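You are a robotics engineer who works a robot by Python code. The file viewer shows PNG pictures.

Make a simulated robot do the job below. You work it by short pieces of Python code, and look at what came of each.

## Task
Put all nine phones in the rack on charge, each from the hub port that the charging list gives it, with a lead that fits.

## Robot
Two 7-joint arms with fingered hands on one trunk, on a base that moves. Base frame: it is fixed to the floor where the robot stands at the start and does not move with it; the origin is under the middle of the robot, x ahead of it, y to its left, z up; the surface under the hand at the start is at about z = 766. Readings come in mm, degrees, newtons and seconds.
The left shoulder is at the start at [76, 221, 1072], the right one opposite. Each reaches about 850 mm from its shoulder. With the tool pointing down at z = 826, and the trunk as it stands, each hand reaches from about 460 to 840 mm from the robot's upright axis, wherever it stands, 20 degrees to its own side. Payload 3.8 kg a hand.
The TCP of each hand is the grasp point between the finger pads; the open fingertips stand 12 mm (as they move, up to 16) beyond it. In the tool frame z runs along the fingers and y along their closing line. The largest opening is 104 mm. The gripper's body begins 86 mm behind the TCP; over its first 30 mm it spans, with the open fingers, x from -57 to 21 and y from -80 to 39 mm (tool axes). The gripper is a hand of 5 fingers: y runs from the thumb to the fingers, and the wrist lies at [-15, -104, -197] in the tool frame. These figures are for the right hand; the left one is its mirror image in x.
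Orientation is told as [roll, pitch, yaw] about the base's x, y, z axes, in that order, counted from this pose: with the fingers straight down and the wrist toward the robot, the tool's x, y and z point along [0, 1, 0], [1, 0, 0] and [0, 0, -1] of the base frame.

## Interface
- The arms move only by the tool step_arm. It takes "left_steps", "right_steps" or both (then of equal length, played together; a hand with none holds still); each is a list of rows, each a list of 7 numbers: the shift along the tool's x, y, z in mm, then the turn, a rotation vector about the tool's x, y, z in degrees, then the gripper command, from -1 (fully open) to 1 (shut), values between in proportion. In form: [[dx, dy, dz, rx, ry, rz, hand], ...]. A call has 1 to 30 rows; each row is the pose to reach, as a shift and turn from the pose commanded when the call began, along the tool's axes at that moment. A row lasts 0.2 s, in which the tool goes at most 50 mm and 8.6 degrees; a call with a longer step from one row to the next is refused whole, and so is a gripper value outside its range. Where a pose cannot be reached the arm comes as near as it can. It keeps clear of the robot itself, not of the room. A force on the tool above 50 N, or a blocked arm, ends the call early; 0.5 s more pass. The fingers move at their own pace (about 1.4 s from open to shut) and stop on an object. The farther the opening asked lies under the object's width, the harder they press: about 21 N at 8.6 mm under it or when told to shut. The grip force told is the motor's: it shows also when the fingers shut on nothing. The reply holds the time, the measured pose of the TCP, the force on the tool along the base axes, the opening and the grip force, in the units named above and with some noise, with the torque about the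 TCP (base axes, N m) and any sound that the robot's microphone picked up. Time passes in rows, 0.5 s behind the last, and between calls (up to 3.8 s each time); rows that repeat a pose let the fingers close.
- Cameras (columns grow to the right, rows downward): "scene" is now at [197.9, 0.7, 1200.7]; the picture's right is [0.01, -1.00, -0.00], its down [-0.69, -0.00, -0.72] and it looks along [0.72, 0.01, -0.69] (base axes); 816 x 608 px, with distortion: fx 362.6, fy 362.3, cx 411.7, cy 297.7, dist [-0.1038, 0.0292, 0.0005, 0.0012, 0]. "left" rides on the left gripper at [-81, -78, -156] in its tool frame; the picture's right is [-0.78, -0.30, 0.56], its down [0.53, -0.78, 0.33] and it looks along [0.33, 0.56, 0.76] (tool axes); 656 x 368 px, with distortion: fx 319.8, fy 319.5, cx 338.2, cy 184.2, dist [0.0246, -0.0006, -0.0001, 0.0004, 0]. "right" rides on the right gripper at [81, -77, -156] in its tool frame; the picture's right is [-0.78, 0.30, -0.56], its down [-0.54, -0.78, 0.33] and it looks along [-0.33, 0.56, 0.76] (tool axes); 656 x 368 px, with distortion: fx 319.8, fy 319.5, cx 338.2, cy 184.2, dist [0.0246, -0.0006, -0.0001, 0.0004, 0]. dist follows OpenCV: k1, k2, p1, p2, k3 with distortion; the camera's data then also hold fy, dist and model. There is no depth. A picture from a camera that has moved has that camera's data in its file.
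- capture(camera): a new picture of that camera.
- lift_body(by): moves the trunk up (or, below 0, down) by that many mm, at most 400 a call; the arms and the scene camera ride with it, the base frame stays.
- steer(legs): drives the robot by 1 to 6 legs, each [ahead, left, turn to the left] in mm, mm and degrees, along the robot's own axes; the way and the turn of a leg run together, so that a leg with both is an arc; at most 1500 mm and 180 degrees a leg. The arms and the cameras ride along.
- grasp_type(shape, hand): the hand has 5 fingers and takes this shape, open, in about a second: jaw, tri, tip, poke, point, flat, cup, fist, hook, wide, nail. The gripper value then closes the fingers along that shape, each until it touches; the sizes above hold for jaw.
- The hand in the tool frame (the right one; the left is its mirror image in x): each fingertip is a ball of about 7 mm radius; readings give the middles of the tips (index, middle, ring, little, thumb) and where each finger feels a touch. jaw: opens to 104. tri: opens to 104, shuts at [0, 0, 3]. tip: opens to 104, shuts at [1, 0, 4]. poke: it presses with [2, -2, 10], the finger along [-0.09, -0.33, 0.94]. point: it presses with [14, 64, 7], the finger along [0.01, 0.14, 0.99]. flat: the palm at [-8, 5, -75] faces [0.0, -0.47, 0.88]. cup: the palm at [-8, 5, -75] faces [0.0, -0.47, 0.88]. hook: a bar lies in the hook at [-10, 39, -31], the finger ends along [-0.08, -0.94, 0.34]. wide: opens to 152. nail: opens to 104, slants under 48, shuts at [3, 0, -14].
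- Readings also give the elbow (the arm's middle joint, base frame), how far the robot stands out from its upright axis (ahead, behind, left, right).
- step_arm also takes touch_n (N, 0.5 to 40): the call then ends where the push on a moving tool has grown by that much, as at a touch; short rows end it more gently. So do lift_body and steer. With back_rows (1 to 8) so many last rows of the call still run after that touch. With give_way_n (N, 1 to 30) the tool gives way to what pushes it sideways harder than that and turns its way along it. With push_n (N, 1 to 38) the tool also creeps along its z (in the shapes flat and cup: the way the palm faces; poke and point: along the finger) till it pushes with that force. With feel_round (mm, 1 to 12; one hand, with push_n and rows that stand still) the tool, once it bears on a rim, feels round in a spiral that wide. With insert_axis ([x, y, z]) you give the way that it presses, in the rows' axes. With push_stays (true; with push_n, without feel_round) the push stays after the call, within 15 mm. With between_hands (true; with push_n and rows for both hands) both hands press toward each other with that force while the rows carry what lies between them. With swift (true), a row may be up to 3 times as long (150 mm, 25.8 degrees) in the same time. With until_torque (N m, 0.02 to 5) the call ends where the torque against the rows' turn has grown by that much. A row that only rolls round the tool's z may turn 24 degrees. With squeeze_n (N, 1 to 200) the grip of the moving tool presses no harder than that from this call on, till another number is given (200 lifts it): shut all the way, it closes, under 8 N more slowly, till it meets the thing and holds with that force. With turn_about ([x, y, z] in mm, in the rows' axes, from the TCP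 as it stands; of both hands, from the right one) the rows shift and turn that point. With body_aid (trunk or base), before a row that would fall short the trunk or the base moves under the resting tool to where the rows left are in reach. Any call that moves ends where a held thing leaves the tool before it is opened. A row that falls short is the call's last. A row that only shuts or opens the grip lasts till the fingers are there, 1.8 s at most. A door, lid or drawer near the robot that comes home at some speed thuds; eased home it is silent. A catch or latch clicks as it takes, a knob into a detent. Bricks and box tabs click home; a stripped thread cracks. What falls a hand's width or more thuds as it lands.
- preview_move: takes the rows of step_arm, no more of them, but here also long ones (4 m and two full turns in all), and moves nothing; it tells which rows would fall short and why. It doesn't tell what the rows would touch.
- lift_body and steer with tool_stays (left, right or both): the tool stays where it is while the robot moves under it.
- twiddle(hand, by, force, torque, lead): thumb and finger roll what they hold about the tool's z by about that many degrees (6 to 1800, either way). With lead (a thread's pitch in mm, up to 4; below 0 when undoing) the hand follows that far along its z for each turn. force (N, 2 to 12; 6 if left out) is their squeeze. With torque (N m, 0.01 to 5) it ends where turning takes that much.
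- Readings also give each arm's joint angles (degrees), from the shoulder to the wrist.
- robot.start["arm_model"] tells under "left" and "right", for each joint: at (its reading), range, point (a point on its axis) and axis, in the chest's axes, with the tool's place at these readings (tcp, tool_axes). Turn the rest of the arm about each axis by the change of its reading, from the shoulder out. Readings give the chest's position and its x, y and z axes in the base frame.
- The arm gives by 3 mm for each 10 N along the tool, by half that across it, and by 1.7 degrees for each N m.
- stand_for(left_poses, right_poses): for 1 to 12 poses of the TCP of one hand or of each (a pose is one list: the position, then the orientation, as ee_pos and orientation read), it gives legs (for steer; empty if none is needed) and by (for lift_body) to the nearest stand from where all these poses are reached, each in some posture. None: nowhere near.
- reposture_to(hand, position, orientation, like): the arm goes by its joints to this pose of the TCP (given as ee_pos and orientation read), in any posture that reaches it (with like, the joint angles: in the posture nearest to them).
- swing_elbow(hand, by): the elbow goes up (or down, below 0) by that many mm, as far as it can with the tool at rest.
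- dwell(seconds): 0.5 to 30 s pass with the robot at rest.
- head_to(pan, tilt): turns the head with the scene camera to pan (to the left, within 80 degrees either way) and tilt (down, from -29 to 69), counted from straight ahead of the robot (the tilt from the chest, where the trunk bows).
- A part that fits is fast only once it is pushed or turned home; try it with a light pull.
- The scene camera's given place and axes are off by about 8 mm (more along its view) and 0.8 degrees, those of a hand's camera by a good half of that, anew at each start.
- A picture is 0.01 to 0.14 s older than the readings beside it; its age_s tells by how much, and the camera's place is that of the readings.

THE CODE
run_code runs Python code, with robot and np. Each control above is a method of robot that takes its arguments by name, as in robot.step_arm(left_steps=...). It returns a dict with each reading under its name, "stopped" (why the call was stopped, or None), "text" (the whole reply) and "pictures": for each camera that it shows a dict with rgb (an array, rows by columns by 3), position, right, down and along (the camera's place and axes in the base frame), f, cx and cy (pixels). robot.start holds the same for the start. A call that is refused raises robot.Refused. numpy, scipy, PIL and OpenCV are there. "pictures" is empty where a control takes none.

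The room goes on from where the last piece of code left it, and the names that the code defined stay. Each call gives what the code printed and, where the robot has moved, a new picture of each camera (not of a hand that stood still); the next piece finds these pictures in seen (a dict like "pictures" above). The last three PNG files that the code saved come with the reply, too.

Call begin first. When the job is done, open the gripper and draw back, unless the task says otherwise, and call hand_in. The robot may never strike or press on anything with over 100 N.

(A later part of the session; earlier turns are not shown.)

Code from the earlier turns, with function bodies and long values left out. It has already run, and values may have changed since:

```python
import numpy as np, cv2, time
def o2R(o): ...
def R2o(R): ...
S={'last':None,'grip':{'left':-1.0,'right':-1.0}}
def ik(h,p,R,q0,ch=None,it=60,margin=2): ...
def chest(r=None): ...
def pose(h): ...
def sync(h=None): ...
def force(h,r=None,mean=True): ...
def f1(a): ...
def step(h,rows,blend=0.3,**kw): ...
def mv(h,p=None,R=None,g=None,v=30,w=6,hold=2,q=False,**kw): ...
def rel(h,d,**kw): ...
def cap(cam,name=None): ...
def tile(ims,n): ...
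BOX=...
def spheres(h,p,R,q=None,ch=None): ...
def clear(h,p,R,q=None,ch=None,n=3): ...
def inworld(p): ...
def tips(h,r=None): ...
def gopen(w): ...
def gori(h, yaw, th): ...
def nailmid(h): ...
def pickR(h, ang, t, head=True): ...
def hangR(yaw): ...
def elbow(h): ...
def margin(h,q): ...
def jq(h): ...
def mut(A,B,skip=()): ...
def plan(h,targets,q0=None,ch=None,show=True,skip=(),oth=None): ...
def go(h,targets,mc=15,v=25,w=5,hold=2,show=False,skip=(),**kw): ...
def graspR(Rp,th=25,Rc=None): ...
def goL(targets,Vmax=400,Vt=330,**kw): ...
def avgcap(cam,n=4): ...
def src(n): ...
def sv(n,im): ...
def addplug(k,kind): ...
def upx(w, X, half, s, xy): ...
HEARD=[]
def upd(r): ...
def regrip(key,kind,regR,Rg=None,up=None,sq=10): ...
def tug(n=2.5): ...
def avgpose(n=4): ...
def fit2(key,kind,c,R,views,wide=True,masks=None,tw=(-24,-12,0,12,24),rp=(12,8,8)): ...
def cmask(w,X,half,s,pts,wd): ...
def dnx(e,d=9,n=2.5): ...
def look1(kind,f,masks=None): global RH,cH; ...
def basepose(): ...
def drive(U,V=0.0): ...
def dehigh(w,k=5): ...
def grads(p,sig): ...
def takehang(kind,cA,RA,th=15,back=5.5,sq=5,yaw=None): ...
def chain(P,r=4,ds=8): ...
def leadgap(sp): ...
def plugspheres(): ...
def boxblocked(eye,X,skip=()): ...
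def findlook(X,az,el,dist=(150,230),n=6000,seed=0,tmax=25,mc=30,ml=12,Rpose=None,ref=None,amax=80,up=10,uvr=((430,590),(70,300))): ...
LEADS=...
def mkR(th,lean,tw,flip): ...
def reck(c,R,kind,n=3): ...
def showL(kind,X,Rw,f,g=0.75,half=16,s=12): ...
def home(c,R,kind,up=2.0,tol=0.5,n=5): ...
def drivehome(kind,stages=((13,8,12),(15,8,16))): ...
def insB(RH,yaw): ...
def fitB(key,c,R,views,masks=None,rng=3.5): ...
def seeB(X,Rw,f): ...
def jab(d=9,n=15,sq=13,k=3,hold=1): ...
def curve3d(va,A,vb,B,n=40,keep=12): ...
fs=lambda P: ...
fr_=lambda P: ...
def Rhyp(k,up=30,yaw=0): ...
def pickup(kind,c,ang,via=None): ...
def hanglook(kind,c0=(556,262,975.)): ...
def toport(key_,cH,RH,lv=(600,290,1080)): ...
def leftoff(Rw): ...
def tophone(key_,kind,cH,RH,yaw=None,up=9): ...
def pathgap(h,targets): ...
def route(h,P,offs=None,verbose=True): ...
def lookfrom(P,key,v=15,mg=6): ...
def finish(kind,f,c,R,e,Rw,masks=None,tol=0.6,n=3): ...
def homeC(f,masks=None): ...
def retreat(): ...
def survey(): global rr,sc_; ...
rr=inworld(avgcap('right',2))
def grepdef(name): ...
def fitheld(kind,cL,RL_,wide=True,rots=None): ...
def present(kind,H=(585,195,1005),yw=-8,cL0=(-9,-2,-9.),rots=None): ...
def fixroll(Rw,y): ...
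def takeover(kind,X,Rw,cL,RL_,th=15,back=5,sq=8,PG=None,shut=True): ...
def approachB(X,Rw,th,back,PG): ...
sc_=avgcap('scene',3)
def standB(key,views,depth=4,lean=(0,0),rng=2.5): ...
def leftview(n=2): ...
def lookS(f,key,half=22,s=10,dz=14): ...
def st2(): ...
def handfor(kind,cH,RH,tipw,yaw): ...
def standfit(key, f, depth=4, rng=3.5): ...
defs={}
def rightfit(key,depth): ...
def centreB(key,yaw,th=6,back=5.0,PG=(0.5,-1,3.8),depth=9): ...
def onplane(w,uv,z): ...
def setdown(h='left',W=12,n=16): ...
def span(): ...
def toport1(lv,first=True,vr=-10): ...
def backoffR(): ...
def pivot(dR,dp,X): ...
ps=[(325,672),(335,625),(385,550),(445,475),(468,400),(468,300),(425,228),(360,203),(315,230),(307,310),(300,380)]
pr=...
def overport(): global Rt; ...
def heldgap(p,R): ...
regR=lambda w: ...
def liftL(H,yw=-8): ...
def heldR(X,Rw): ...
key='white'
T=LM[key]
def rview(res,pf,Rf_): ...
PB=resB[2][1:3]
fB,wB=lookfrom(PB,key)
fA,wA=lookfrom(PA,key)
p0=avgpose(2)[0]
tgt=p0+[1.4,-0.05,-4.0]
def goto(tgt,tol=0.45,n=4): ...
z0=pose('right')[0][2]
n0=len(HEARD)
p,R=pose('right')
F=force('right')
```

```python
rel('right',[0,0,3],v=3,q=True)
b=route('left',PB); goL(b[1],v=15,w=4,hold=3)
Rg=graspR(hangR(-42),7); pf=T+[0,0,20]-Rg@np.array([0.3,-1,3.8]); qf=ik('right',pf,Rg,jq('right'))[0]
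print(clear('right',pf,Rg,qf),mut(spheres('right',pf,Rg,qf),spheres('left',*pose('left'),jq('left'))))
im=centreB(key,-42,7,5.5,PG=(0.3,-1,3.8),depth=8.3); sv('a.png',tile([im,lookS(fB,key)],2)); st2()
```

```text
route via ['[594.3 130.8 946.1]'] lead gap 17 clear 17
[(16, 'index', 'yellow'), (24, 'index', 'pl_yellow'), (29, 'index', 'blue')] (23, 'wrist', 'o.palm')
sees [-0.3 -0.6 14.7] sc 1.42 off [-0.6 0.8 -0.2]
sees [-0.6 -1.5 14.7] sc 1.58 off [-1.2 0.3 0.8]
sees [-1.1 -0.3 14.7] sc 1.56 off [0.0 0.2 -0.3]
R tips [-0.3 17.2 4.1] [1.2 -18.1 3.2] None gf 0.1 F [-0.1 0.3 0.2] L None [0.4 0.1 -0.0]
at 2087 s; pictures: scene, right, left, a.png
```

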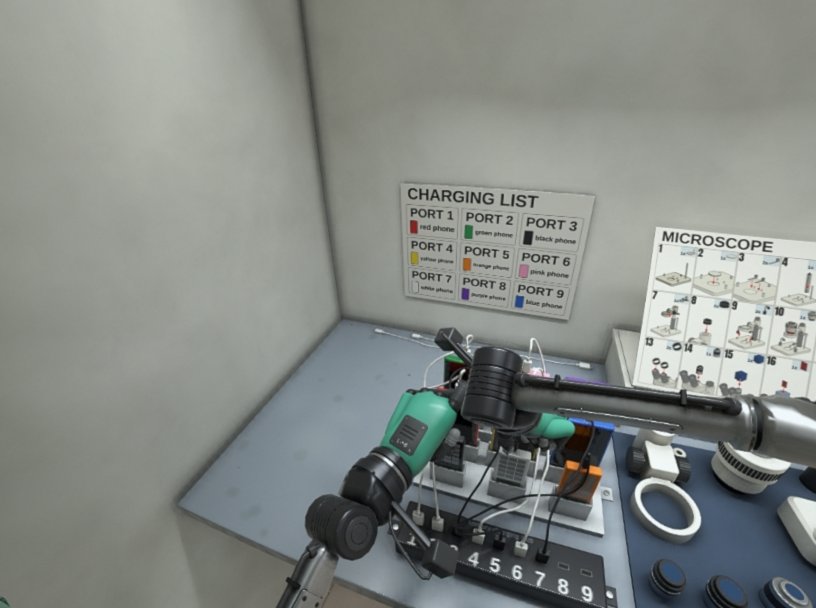

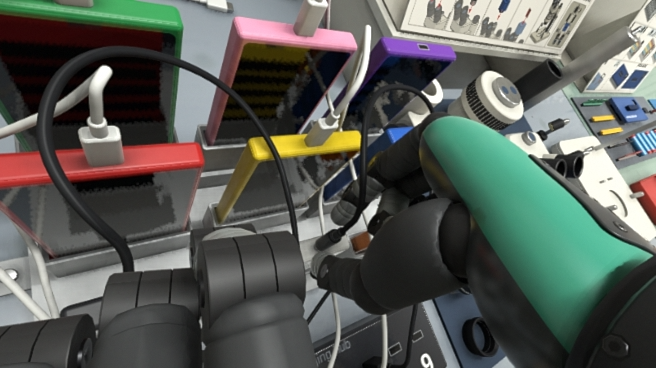

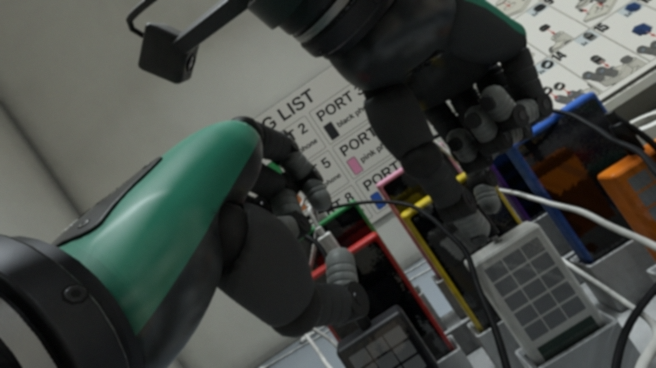

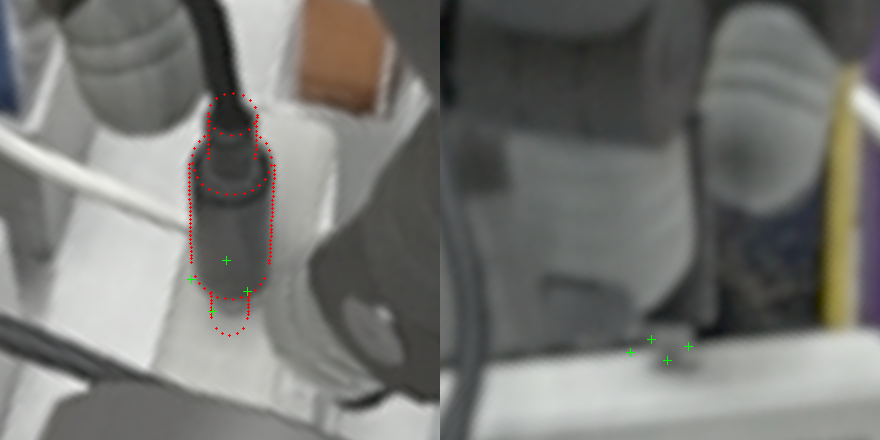

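```python
def jabopen(d=14,n=17,sq=12):
    n0=len(HEARD); jab(d,n=n,sq=sq); p,R=pose('right'); F=force('right')
    step('right',[list(R.T@np.array([0,0,max(3,F[2]*0.55)]))+[0,0,0,gopen(19)]]*3,squeeze_n=200); sync('right'); rel('right',[0,0,5],v=3,q=True); print(HEARD[n0:])
    return any('snap' in h[1] for h in HEARD[n0:])
step('right',[[0,0,0,0,0,0,1]]*5,squeeze_n=10); st2(); print(pose('right')[0])
ok=jabopen(); sv('a.png',tile([rightfit(key,12 if ok else 9.5)[4],lookS(fB,key)],2))
```

```text
R tips [2.2 3.2 3.1] [-2.2 -3.5 0.6] None gf 10.0 F [-0.5 -1.7 0.0] L None [0.2 0.2 -0.0]
[606.34   2.62 909.32]
jab F [3.2 -7.3 1.3] z 896.4 tips [9.1 -0.1 3.0] [-2.2 4.4 -1.7] [[7.1, -3.6, 1.4], None, None, None, [4.9, -7.2, -18.3]] 
[]
at 2093 s; pictures: scene, right, a.png
```

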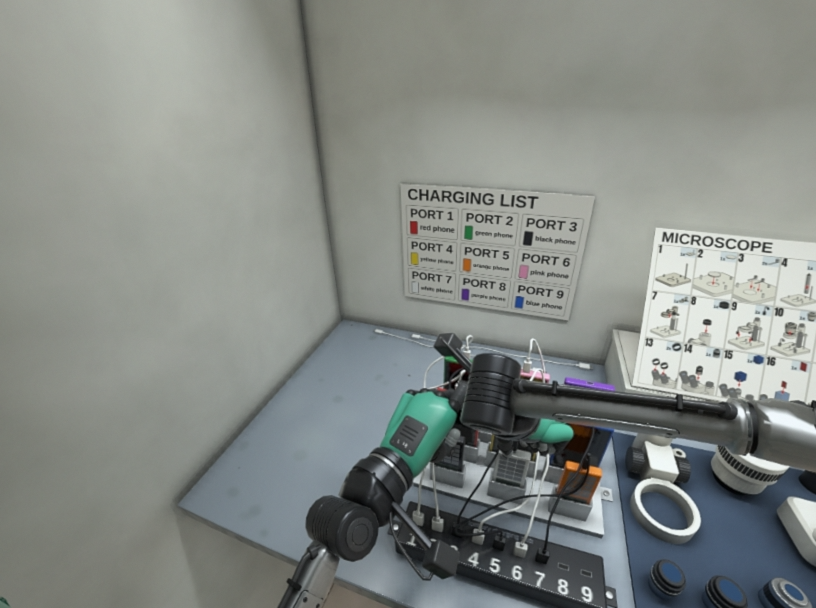

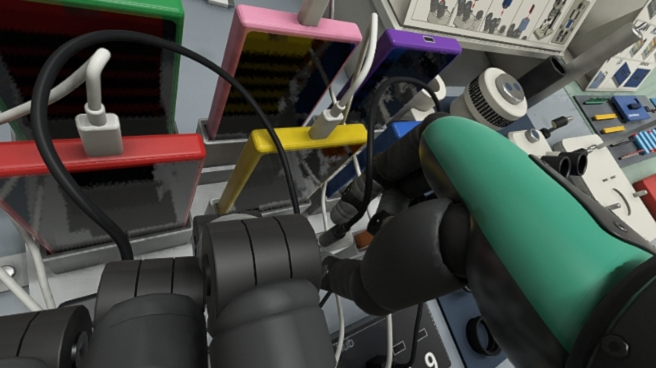

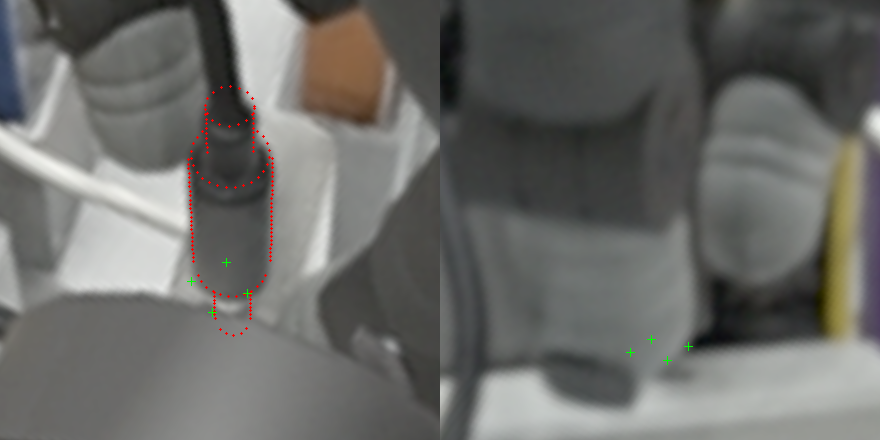

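```python
rel('right',[0,0,7],v=3,q=True)
im=centreB(key,-42,7,5.5,PG=(-0.7,-0.5,3.8),depth=8.3); i2=lookS(fB,key)
step('right',[[0,0,0,0,0,0,1]]*6,squeeze_n=4); st2(); print(pose('right')[0]); sv('a.png',tile([im,i2,lookS(fB,key)],3))
```

```text
sees [-1.2 0.2 14.7] sc 1.57 off [1.2 -1.6 0.4]
sees [-1.9 0.6 14.7] sc 1.57 off [0.9 0.2 0.9]
sees [-0.1 0.3 14.7] sc 1.51 off [0.3 0.1 0.3]
R tips [2.4 9.3 3.9] [1.1 -10.8 3.2] [[2.0, 2.3, 4.5], None, None, None, [2.0, -5.2, 3.2]] gf 4.7 F [-0.1 -0.2 0.3] L None [-0.1 0.1 0.1]
[606.75   4.05 909.24]
at 2098 s; pictures: scene, right, a.png
```

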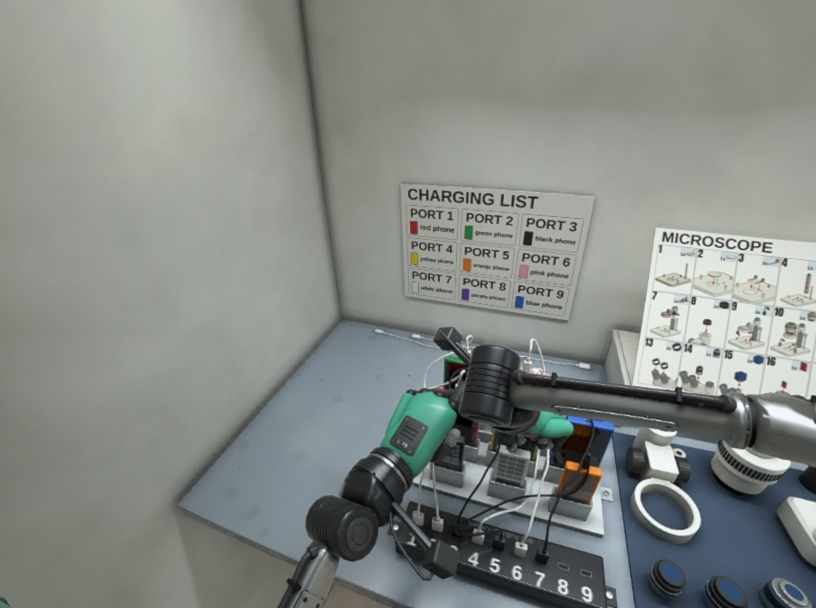

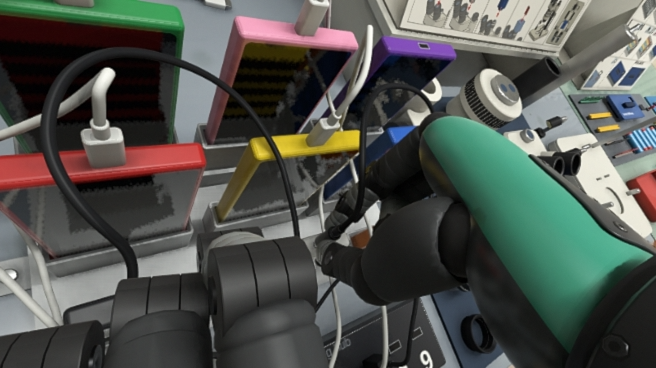

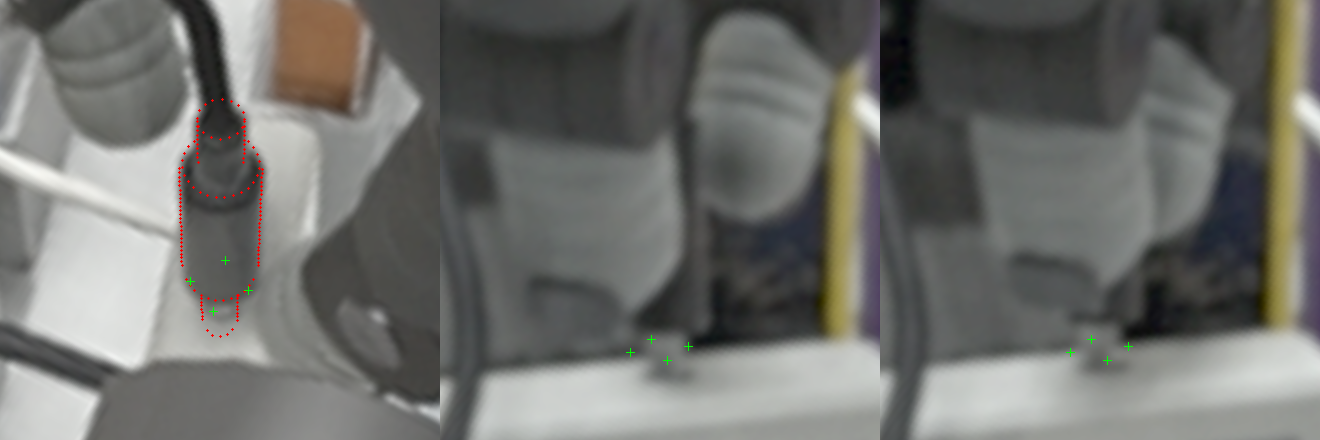

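```python
def centred(tol=1.0):
    t=S['last'].get('right_touch'); i,th=tips('right')
    if not t or not t[0] or not t[4]: return False
    off=(t[0][0]+t[4][0]-i[0]-th[0])/2; print('contact offset %.1f gap %.1f'%(off,i[1]-th[1])); return abs(off)<tol and i[1]-th[1]>15.5
step('right',[[0,0,0,0,0,0,1]]*3,squeeze_n=9); st2()
if centred():
    ok=jabopen(14,17,11); sv('a.png',tile([rightfit(key,12 if ok else 9.5)[4],lookS(fB,key)],2))
```

```text
R tips [0.5 7.0 3.4] [0.6 -9.7 3.2] [[2.3, 2.6, 3.6], None, None, None, [1.8, -4.9, 3.3]] gf 8.6 F [0.3 -0.0 -0.1] L None [-0.1 -0.1 -0.1]
contact offset 1.5 gap 16.7
at 2099 s; pictures: scene
```

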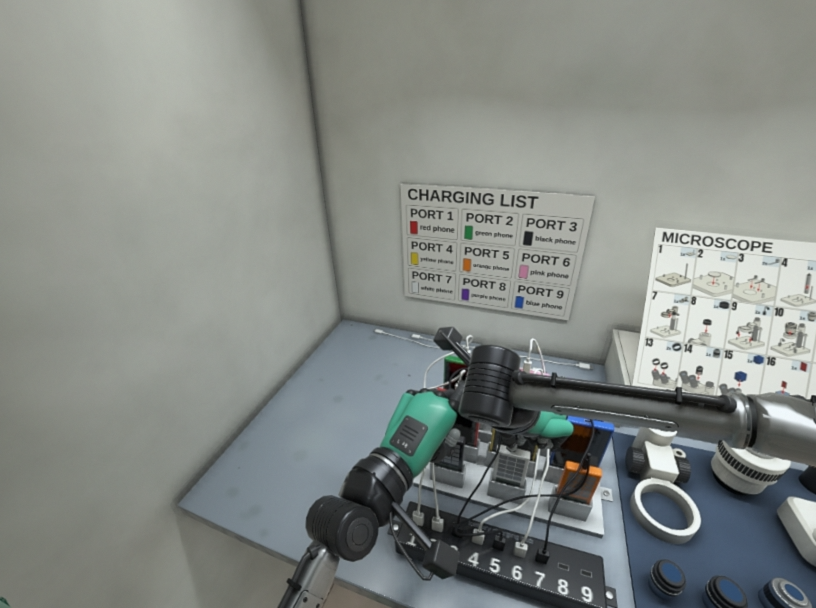

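```python
def reclose(dx,sq=9):
    p0=avgpose(2)[0]; step('right',[[0,0,0,0,0,0,gopen(17)]]*2,squeeze_n=200); R=pose('right')[1]; goto(p0+R@np.array([dx,0,0]),0.35)
    step('right',[[0,0,0,0,0,0,1]]*5,squeeze_n=5); step('right',[[0,0,0,0,0,0,1]]*3,squeeze_n=sq); st2()
reclose(1.6)
if centred():
    ok=jabopen(14,17,11); sv('a.png',tile([rightfit(key,12 if ok else 9.5)[4],lookS(fB,key)],2))
```

```text
left over [0.9 0.8 -0.3]
R tips [1.1 6.9 5.5] [-0.1 -10.7 3.1] [[0.0, 2.5, 4.8], None, None, None, [-1.2, -5.1, 2.5]] gf 9.2 F [0.2 -0.1 0.2] L None [0.1 -0.3 -0.2]
contact offset -1.1 gap 17.6
at 2107 s; pictures: scene, right
```

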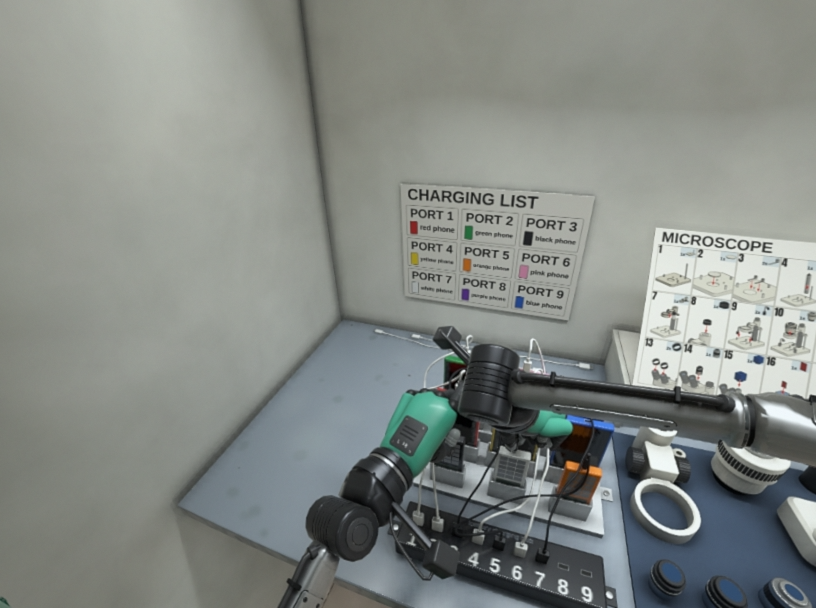

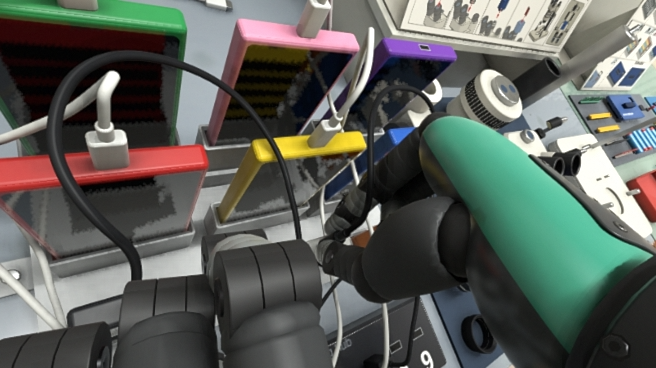

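```python
step('right',[[0,0,0,0,0,0,1]]*1); st2()
if centred(1.6):
    ok=jabopen(14,17,11); sv('a.png',tile([rightfit(key,12 if ok else 9.5)[4],lookS(fB,key)],2))
```

```text
R tips [1.1 6.9 5.5] [-0.1 -10.7 3.1] [[0.4, 2.9, 4.5], None, None, None, [-0.7, -4.7, 3.2]] gf 8.8 F [-0.4 0.2 -0.4] L None [0.2 -0.2 -0.2]
contact offset -0.6 gap 17.6
   HEARD 2108.0 snap
jab F [0.1 -0.8 10.6] z 902.1 tips [1.2 6.7 3.8] [-0.1 -10.7 3.1] [[0.2, 3.0, 3.9], None, None, None, [-0.9, -5.3, 3.6]] 
[(2108.0, 'snap')]
at 2110 s; pictures: scene, right, a.png
```

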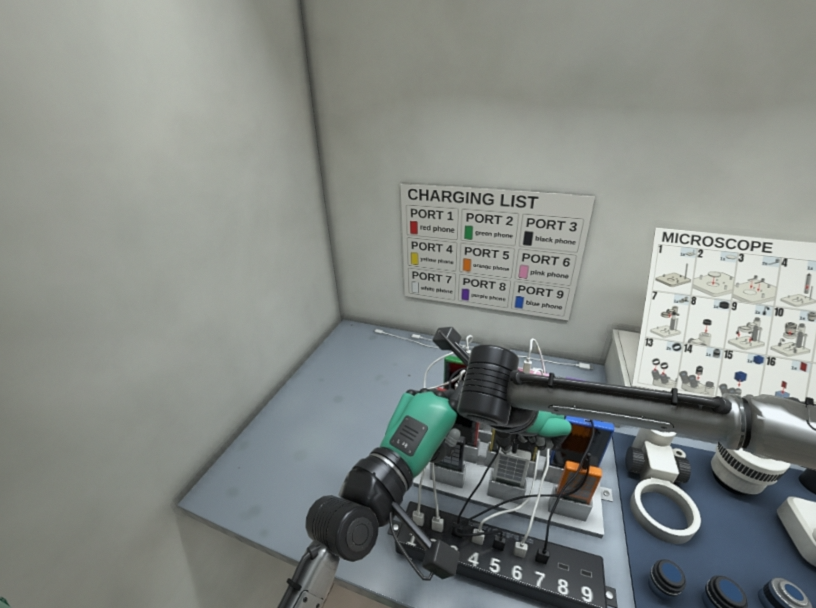

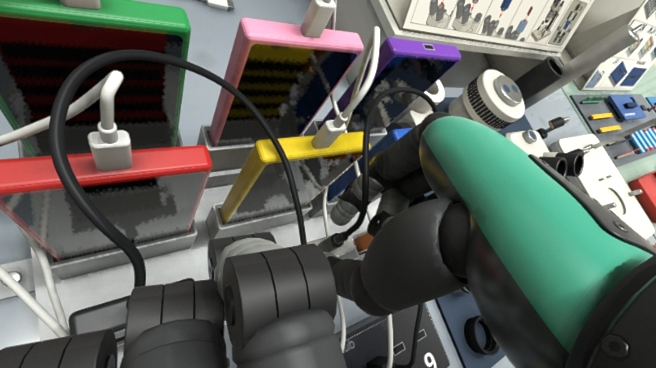

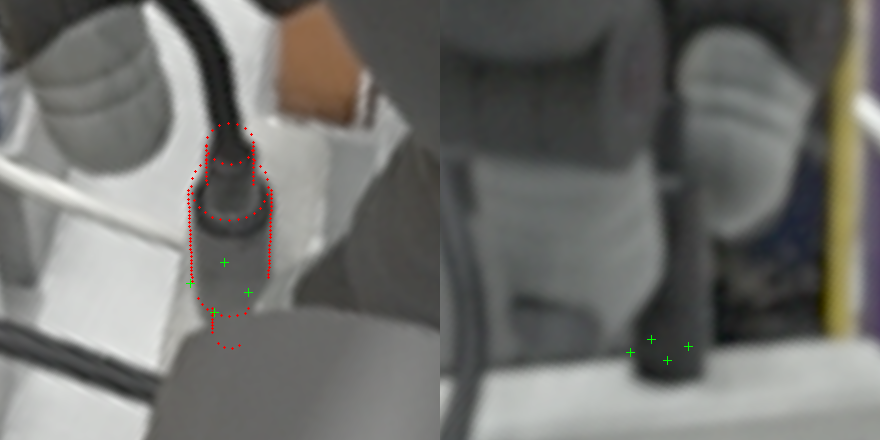

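```python
addplug(key,'B'); r=rel('right',[-4,0,45],v=4,q=True,touch_n=2.5); p1=cap('right'); r=rel('right',[-8,0,50],v=5,q=True,touch_n=2.5); st2(); sv('a.png',p1['rgb']); sv('b.png',leftview()['rgb'])
```

```text
R tips [0.2 15.9 3.6] [-0.3 -17.8 3.0] None gf 0.0 F [-0.0 -0.1 0.2] L None [-0.2 0.0 0.4]
at 2116 s; pictures: scene, right, a.png, b.png
```

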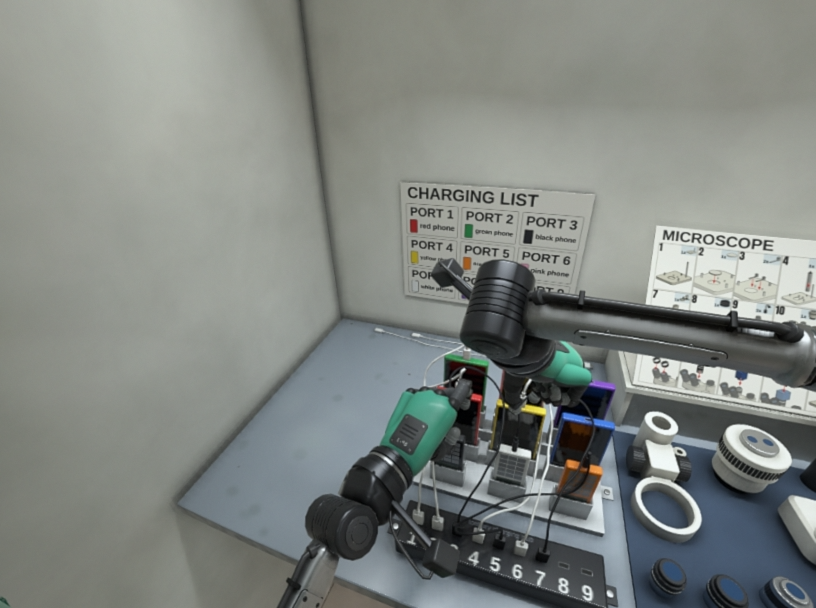

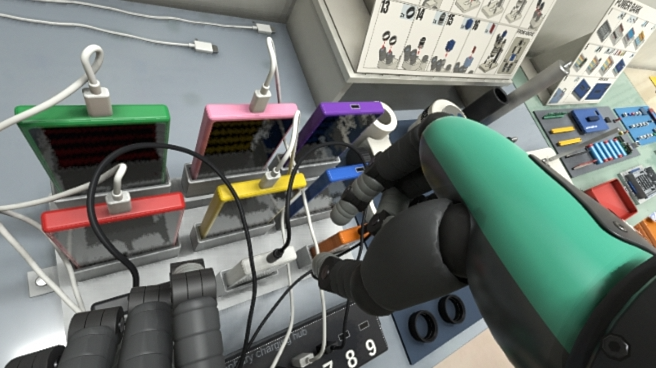

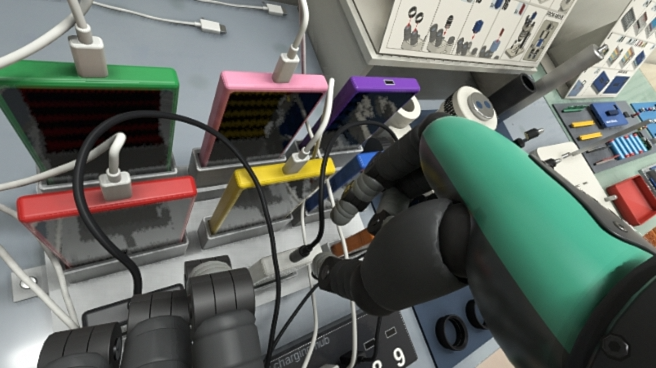

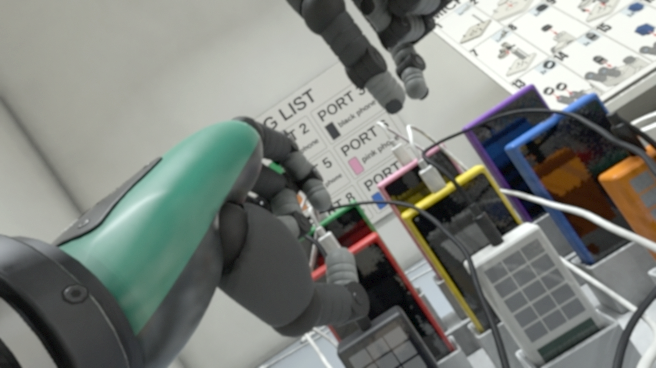

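```python
S['deh']=0; retreat(); go('right',([470,-60,1130],gori('right',20,-20)),v=15,hold=3); im=survey(); sv('a.png',im)
```

```text
route via [] lead gap 36 clear 37
at 2131 s; pictures: scene, right, left, a.png
```

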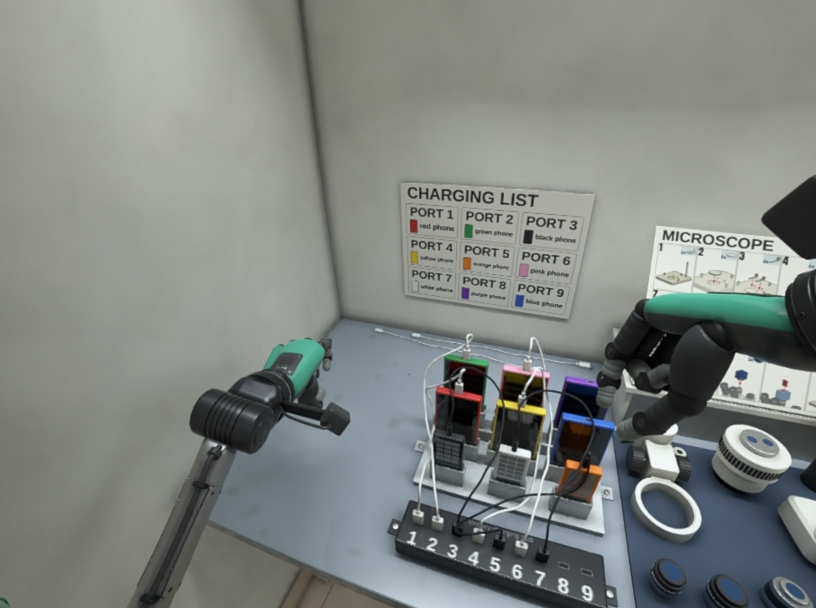

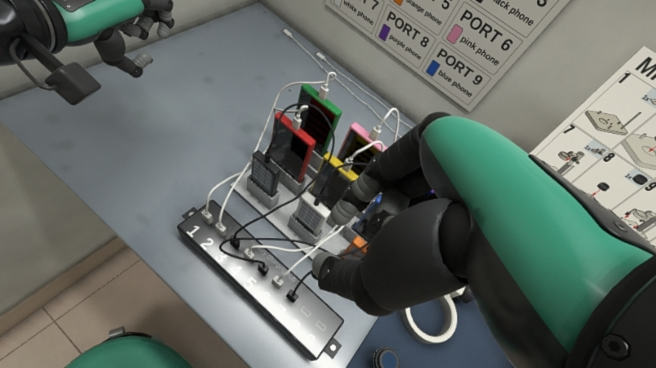

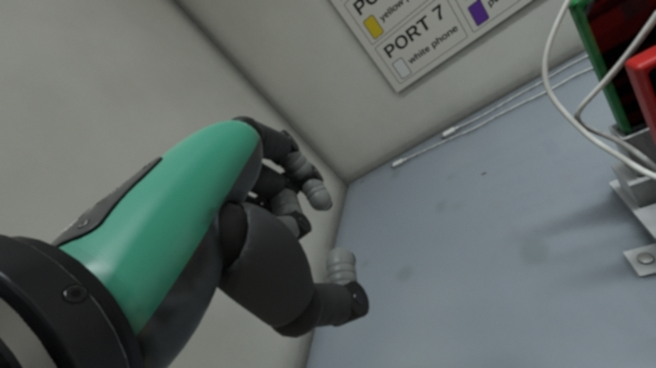

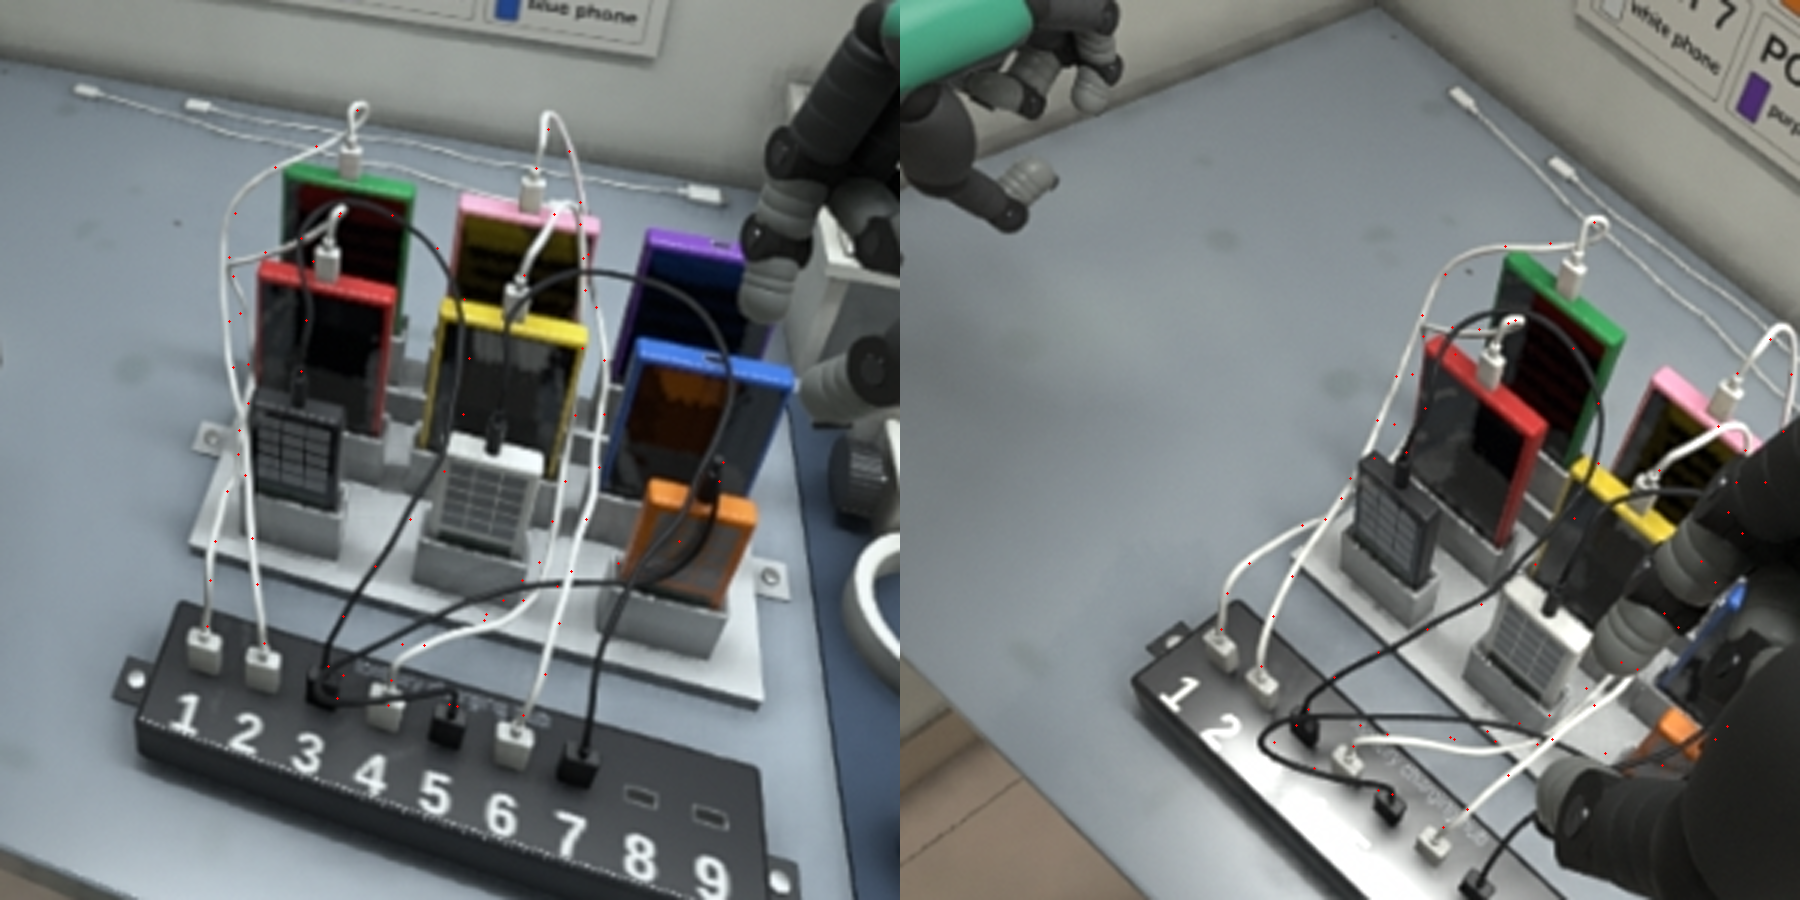

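```python
LEADS['l7']=np.array([(607,5,915),(611,2,945),(616,-15,968),(618,-45,975),(615,-75,962),(600,-93,935),(575,-92,905),(545,-78,880),(520,-62,857),(508,-55,828.)])
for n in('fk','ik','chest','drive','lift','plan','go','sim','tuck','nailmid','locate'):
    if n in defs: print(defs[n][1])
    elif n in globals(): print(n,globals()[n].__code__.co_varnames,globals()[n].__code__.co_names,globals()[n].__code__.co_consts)
print({k:v for k,v in BOX.items() if not k.startswith('pl_')})
```

```text
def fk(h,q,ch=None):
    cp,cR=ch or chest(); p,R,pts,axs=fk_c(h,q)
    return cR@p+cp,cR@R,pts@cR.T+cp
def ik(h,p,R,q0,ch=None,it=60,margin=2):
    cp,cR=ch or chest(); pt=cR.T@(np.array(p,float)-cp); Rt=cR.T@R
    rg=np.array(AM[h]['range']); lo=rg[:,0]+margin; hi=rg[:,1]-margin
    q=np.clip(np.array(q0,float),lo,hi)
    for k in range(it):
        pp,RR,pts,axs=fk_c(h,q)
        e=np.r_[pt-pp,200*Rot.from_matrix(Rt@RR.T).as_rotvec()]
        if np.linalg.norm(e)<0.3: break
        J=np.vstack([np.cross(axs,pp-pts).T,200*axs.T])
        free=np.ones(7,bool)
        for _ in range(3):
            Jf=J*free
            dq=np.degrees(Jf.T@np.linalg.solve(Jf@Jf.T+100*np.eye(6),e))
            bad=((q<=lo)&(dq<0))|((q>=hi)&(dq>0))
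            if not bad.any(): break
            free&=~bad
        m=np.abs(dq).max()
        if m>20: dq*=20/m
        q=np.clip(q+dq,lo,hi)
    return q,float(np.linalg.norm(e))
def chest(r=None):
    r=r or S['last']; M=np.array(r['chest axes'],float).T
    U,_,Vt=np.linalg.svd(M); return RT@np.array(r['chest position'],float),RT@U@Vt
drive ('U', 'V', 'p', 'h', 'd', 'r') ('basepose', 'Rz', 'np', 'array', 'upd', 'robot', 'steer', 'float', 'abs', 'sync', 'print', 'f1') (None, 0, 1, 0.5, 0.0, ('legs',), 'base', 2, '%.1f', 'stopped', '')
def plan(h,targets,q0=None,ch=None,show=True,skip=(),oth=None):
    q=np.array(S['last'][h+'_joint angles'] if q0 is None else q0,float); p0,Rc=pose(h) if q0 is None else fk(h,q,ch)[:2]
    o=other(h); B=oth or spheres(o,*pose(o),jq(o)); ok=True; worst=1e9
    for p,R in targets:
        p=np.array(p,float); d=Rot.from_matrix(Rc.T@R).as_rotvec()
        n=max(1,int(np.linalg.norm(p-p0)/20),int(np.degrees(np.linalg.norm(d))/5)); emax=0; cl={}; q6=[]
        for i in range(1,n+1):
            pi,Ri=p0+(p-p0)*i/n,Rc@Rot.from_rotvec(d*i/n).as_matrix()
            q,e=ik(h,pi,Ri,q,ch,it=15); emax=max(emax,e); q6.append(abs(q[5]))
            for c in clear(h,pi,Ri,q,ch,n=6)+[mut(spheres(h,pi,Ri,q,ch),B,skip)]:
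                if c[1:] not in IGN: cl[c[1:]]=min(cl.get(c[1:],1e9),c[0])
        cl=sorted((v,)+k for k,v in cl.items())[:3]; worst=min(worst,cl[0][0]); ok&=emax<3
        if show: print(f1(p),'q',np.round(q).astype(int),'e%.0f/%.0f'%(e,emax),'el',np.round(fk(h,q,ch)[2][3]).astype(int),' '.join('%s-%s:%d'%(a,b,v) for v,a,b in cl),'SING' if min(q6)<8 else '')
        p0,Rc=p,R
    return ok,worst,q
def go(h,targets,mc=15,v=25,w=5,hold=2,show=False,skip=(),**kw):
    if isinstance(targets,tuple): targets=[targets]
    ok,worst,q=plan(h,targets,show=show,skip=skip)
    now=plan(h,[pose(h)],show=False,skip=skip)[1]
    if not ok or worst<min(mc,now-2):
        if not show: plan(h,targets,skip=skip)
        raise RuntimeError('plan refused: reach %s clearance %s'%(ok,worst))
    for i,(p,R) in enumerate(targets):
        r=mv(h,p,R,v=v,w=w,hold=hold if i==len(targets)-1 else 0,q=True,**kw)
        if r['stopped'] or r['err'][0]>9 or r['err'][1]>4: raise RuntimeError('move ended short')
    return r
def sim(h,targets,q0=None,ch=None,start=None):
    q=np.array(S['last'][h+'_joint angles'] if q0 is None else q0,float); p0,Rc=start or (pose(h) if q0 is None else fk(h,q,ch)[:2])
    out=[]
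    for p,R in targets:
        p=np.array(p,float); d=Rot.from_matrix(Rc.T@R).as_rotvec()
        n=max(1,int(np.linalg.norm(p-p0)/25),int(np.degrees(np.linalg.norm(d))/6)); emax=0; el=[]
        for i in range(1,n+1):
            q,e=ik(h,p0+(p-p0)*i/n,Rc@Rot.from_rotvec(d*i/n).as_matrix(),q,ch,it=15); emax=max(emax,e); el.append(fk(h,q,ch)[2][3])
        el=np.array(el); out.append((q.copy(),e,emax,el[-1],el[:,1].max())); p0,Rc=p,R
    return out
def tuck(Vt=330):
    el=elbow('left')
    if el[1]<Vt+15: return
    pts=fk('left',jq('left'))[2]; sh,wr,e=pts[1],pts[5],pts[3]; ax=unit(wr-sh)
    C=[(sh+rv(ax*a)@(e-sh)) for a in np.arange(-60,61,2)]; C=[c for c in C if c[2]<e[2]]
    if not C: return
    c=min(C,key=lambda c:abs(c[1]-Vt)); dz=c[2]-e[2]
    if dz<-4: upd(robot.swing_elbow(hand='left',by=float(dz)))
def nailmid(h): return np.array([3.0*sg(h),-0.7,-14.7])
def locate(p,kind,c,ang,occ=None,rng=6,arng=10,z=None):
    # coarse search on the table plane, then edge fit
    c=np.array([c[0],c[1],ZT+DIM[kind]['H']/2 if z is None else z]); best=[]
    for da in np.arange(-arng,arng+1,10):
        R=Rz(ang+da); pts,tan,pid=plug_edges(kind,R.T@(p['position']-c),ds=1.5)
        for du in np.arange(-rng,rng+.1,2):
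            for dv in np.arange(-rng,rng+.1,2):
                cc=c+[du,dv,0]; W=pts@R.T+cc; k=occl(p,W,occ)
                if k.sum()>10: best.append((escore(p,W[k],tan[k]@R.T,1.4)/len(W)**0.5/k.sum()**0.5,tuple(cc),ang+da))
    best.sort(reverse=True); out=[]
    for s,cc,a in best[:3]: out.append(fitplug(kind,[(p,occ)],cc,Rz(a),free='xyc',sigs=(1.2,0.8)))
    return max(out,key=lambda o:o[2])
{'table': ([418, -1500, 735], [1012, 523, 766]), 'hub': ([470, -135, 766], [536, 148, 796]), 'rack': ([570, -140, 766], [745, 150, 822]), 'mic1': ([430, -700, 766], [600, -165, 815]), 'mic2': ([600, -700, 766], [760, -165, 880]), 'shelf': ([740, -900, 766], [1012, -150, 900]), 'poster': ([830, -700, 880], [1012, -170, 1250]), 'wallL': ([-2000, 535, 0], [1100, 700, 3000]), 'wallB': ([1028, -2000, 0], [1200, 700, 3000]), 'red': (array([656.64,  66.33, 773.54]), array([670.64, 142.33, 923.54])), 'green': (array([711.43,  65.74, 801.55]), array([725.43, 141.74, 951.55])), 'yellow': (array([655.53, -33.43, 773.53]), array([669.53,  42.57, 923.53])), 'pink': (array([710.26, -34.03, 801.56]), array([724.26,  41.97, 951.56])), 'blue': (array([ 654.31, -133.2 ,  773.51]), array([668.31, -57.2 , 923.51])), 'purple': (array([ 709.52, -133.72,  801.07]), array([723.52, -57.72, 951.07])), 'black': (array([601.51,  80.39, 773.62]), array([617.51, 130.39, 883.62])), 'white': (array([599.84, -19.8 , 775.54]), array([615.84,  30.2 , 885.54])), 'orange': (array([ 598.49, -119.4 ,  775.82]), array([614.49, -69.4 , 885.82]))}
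at 2131 s; pictures: none, as the robot has not moved
```

```python
cp,cR=chest(); print(cp,basepose(), {k:v for k,v in S['last'].items() if 'stand' in k or 'trunk' in k})
q0=np.array([40,20,-10,60,0,-40,20.])
def best_ik(p,R,ch):
    out=[]
    for qs in (q0,[60,10,0,30,0,-30,0],[30,30,-30,70,30,-50,0],[40,5,20,60,-20,-50,30]):
        q,e=ik('left',p,R,np.array(qs,float),ch); out.append((round(e,1)>1,-margin('left',q),e,q))
    return min(out,key=lambda o:o[:2])
for dU in (100,120):
  for dz in (0,-60,-120):
    ch=(cp+[dU,0,dz],cR); s='base %d trunk %d:'%(100+dU,dz)
    for ph in (20,30,40):
        b=best_ik(np.array([1008,398,770.]),o2R([0,-ph,0]),ch); s+=' rake%d e%.0f q4 %.0f;'%(ph,b[2],b[3][3])
    for ang in (90,135):
        U=980
        while U>700:
            R=pickR('left',ang,15); b=best_ik(np.array([U,370,768.])-R@nailmid('left'),R,ch)
            if b[2]<1 and b[3][3]>20: break
            U-=10
        s+=' pick%d U<=%d;'%(ang,U)
    print(s)
```

```text
[  94.54    0.28 1203.4 ] (array([99.38,  1.94,  0.  ]), -0.3000000000000007) {'trunk travel left (down, up)': [-276.0, 181.0], 'stands out': [534.0, 392.0, 370.0, 531.0]}
base 200 trunk 0: rake20 e78 q4 18; rake30 e82 q4 18; rake40 e114 q4 23; pick90 U<=860; pick135 U<=900;
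base 200 trunk -60: rake20 e74 q4 20; rake30 e47 q4 19; rake40 e65 q4 21; pick90 U<=880; pick135 U<=920;
base 200 trunk -120: rake20 e40 q4 23; rake30 e27 q4 8; rake40 e34 q4 21; pick90 U<=900; pick135 U<=940;
base 220 trunk 0: rake20 e77 q4 15; rake30 e57 q4 19; rake40 e81 q4 23; pick90 U<=880; pick135 U<=920;
base 220 trunk -60: rake20 e44 q4 21; rake30 e38 q4 20; rake40 e48 q4 21; pick90 U<=900; pick135 U<=940;
base 220 trunk -120: rake20 e29 q4 24; rake30 e2 q4 11; rake40 e0 q4 20; pick90 U<=920; pick135 U<=960;
at 2131 s; pictures: none, as the robot has not moved
```

```python
go('right',([420,-250,1190],gori('right',10,-20)),v=20)
goL((np.array([660,340,1070.]),o2R([0,-35,5])),v=20)
print(elbow('left'),elbow('right'))
r=upd(robot.lift_body(by=-120.)); sync('left'); sync('right'); print(r['stopped'],r['stands out'],chest()[0],R2o(chest()[1]@np.array([[0,1,0],[1,0,0],[0,0,-1.]])) if False else chest()[1][:,0])
drive(215); print(S['last']['stands out'],pose('left')[0],pose('right')[0],elbow('left'),elbow('right'))
```

```text
[222.19 345.02 949.3 ] [ 105.47 -510.45 1195.  ]
None [589.0, 392.0, 439.0, 569.0] [ 137.21   -0.15 1076.8 ] [ 0.97 -0.01 -0.23]
base [212.5 1.2] -0.1 
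[588.0, 373.0, 438.0, 569.0] [767.66 340.24 950.6 ] [ 530.11 -249.73 1070.3 ] [337.17 367.73 820.3 ] [ 182.73 -494.09 1110.  ]
at 2139 s; pictures: scene, right, left
```

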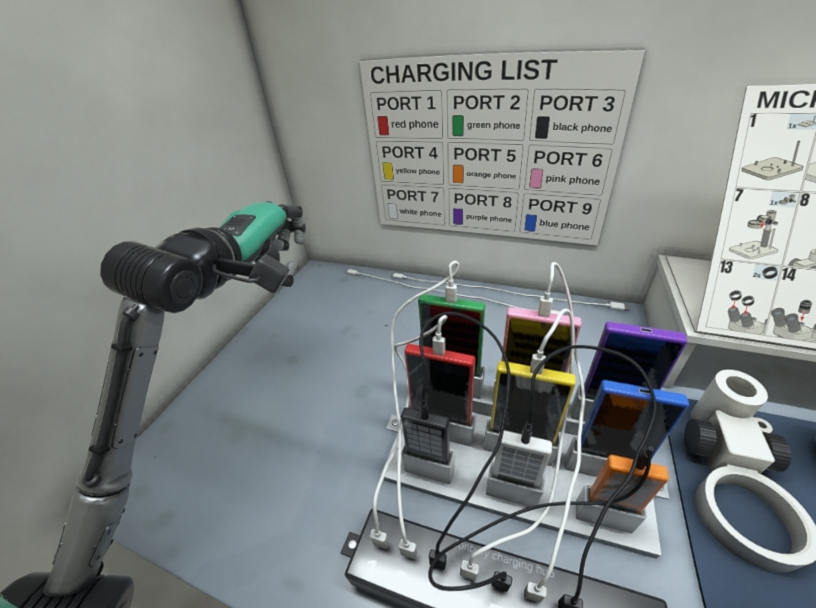

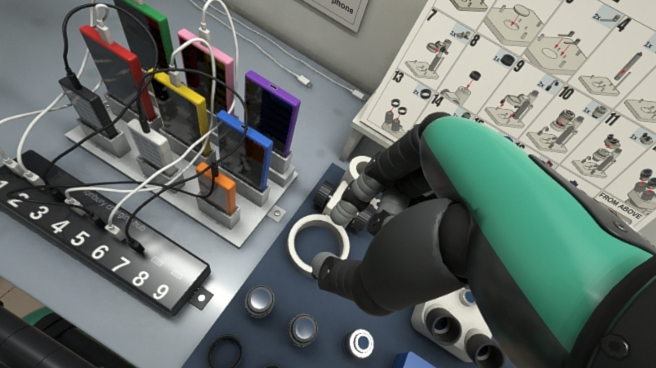

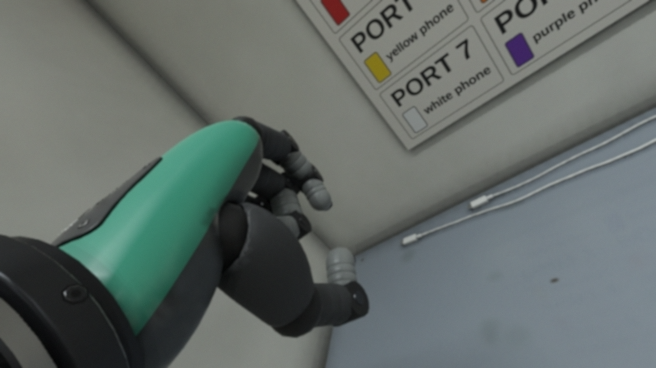

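```python
sc_=inworld(avgcap('scene',2)); rr=inworld(avgcap('right',2))
ps=[(535,425),(535,385),(548,352),(580,345),(625,353),(652,385),(650,440),(620,490),(592,540),(575,590)]
pr=[(147,128),(148,100),(160,76),(190,70),(222,85),(242,115),(245,160),(215,190),(160,205),(138,240)]
c7=curve3d(sc_,ps,rr,pr,keep=14); print(np.round(c7))
ch=chest()
for ph in (10,20,30):
    b=best_ik(np.array([1008,398,770.]),o2R([0,-ph,0]),ch); print(ph,round(b[2],1),np.round(b[3]))
for ang in (90,135):
    U=990
    while U>700:
        R=pickR('left',ang,15); b=best_ik(np.array([U,390,768.])-R@nailmid('left'),R,ch)
        if b[2]<1 and b[3][3]>20: break
        U-=10
    print(ang,U,np.round(b[3]))
print(np.round(jq('left'))); plan('left',[(np.array([860,370,900.]),o2R([0,-25,0])),(np.array([950,398,820.]),o2R([0,-25,0])),(np.array([1005,398,775.]),o2R([0,-25,0]))])
```

```text
Traceback (most recent call last):
  File "code368", line 1, in <module>
    sc_=inworld(avgcap('scene',2)); rr=inworld(avgcap('right',2))
KeyError: 'scene'
at 2139 s; pictures: none, as the robot has not moved
```

```python
sc_=avgcap('scene',2); rr=inworld(avgcap('right',2))
ps=[(535,425),(535,385),(548,352),(580,345),(625,353),(652,385),(650,440),(620,490),(592,540),(575,590)]
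pr=[(147,128),(148,100),(160,76),(190,70),(222,85),(242,115),(245,160),(215,190),(160,205),(138,240)]
c7=curve3d(sc_,ps,rr,pr,keep=14); print(np.round(c7))
ch=chest()
for ph in (10,20,30):
    b=best_ik(np.array([1008,398,770.]),o2R([0,-ph,0]),ch); print(ph,round(b[2],1),np.round(b[3]))
for ang in (90,135):
    U=990
    while U>700:
        R=pickR('left',ang,15); b=best_ik(np.array([U,390,768.])-R@nailmid('left'),R,ch)
        if b[2]<1 and b[3][3]>20: break
        U-=10
    print(ang,U,np.round(b[3]))
print(np.round(jq('left'))); plan('left',[(np.array([860,370,900.]),o2R([0,-25,0])),(np.array([950,398,820.]),o2R([0,-25,0])),(np.array([1005,398,775.]),o2R([0,-25,0]))])
```

```text
[[ 610.    1.  908.]
 [ 627.    6.  933.]
 [ 655.    1.  945.]
 [ 664.  -18.  958.]
 [ 660.  -43.  968.]
 [ 664.  -70.  957.]
 [ 658.  -92.  937.]
 [ 648. -102.  906.]
 [ 633. -105.  878.]
 [ 614.  -95.  855.]
 [ 586.  -81.  848.]
 [ 556.  -65.  853.]
 [ 533.  -57.  839.]
 [ 515.  -54.  819.]]
10 5.1 [ 82.  17.   4.  16.  22. -42. -27.]
20 0.1 [ 69.  25. -16.  36.  43. -36. -20.]
30 0.2 [ 61.  29. -20.  45.  51. -24. -19.]
90 950 [ 79.  20.  14.  20.  25. -60. -27.]
135 990 [ 76.  18. -15.  28.   8. -53.  46.]
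[ 18.  29.  17. 132.  23. -68.  12.]
[860.0 370.0 900.0] q [ 35  34   6 104  33 -65   3] e0/0 el [404 385 858] elbow-table:4 upper-table:42 fore-table:45 
[950.0 398.0 820.0] q [ 48  29  -2  73  35 -47  -9] e0/0 el [456 361 877] elbow-table:10 index-wallB:44 upper-table:48 
[1005.0 398.0 775.0] q [ 62  24  -7  45  40 -34 -22] e0/0 el [507 333 914] index-wallB:-11 curl-wallB:1 palm-wallB:8
at 2139 s; pictures: none, as the robot has not moved
```

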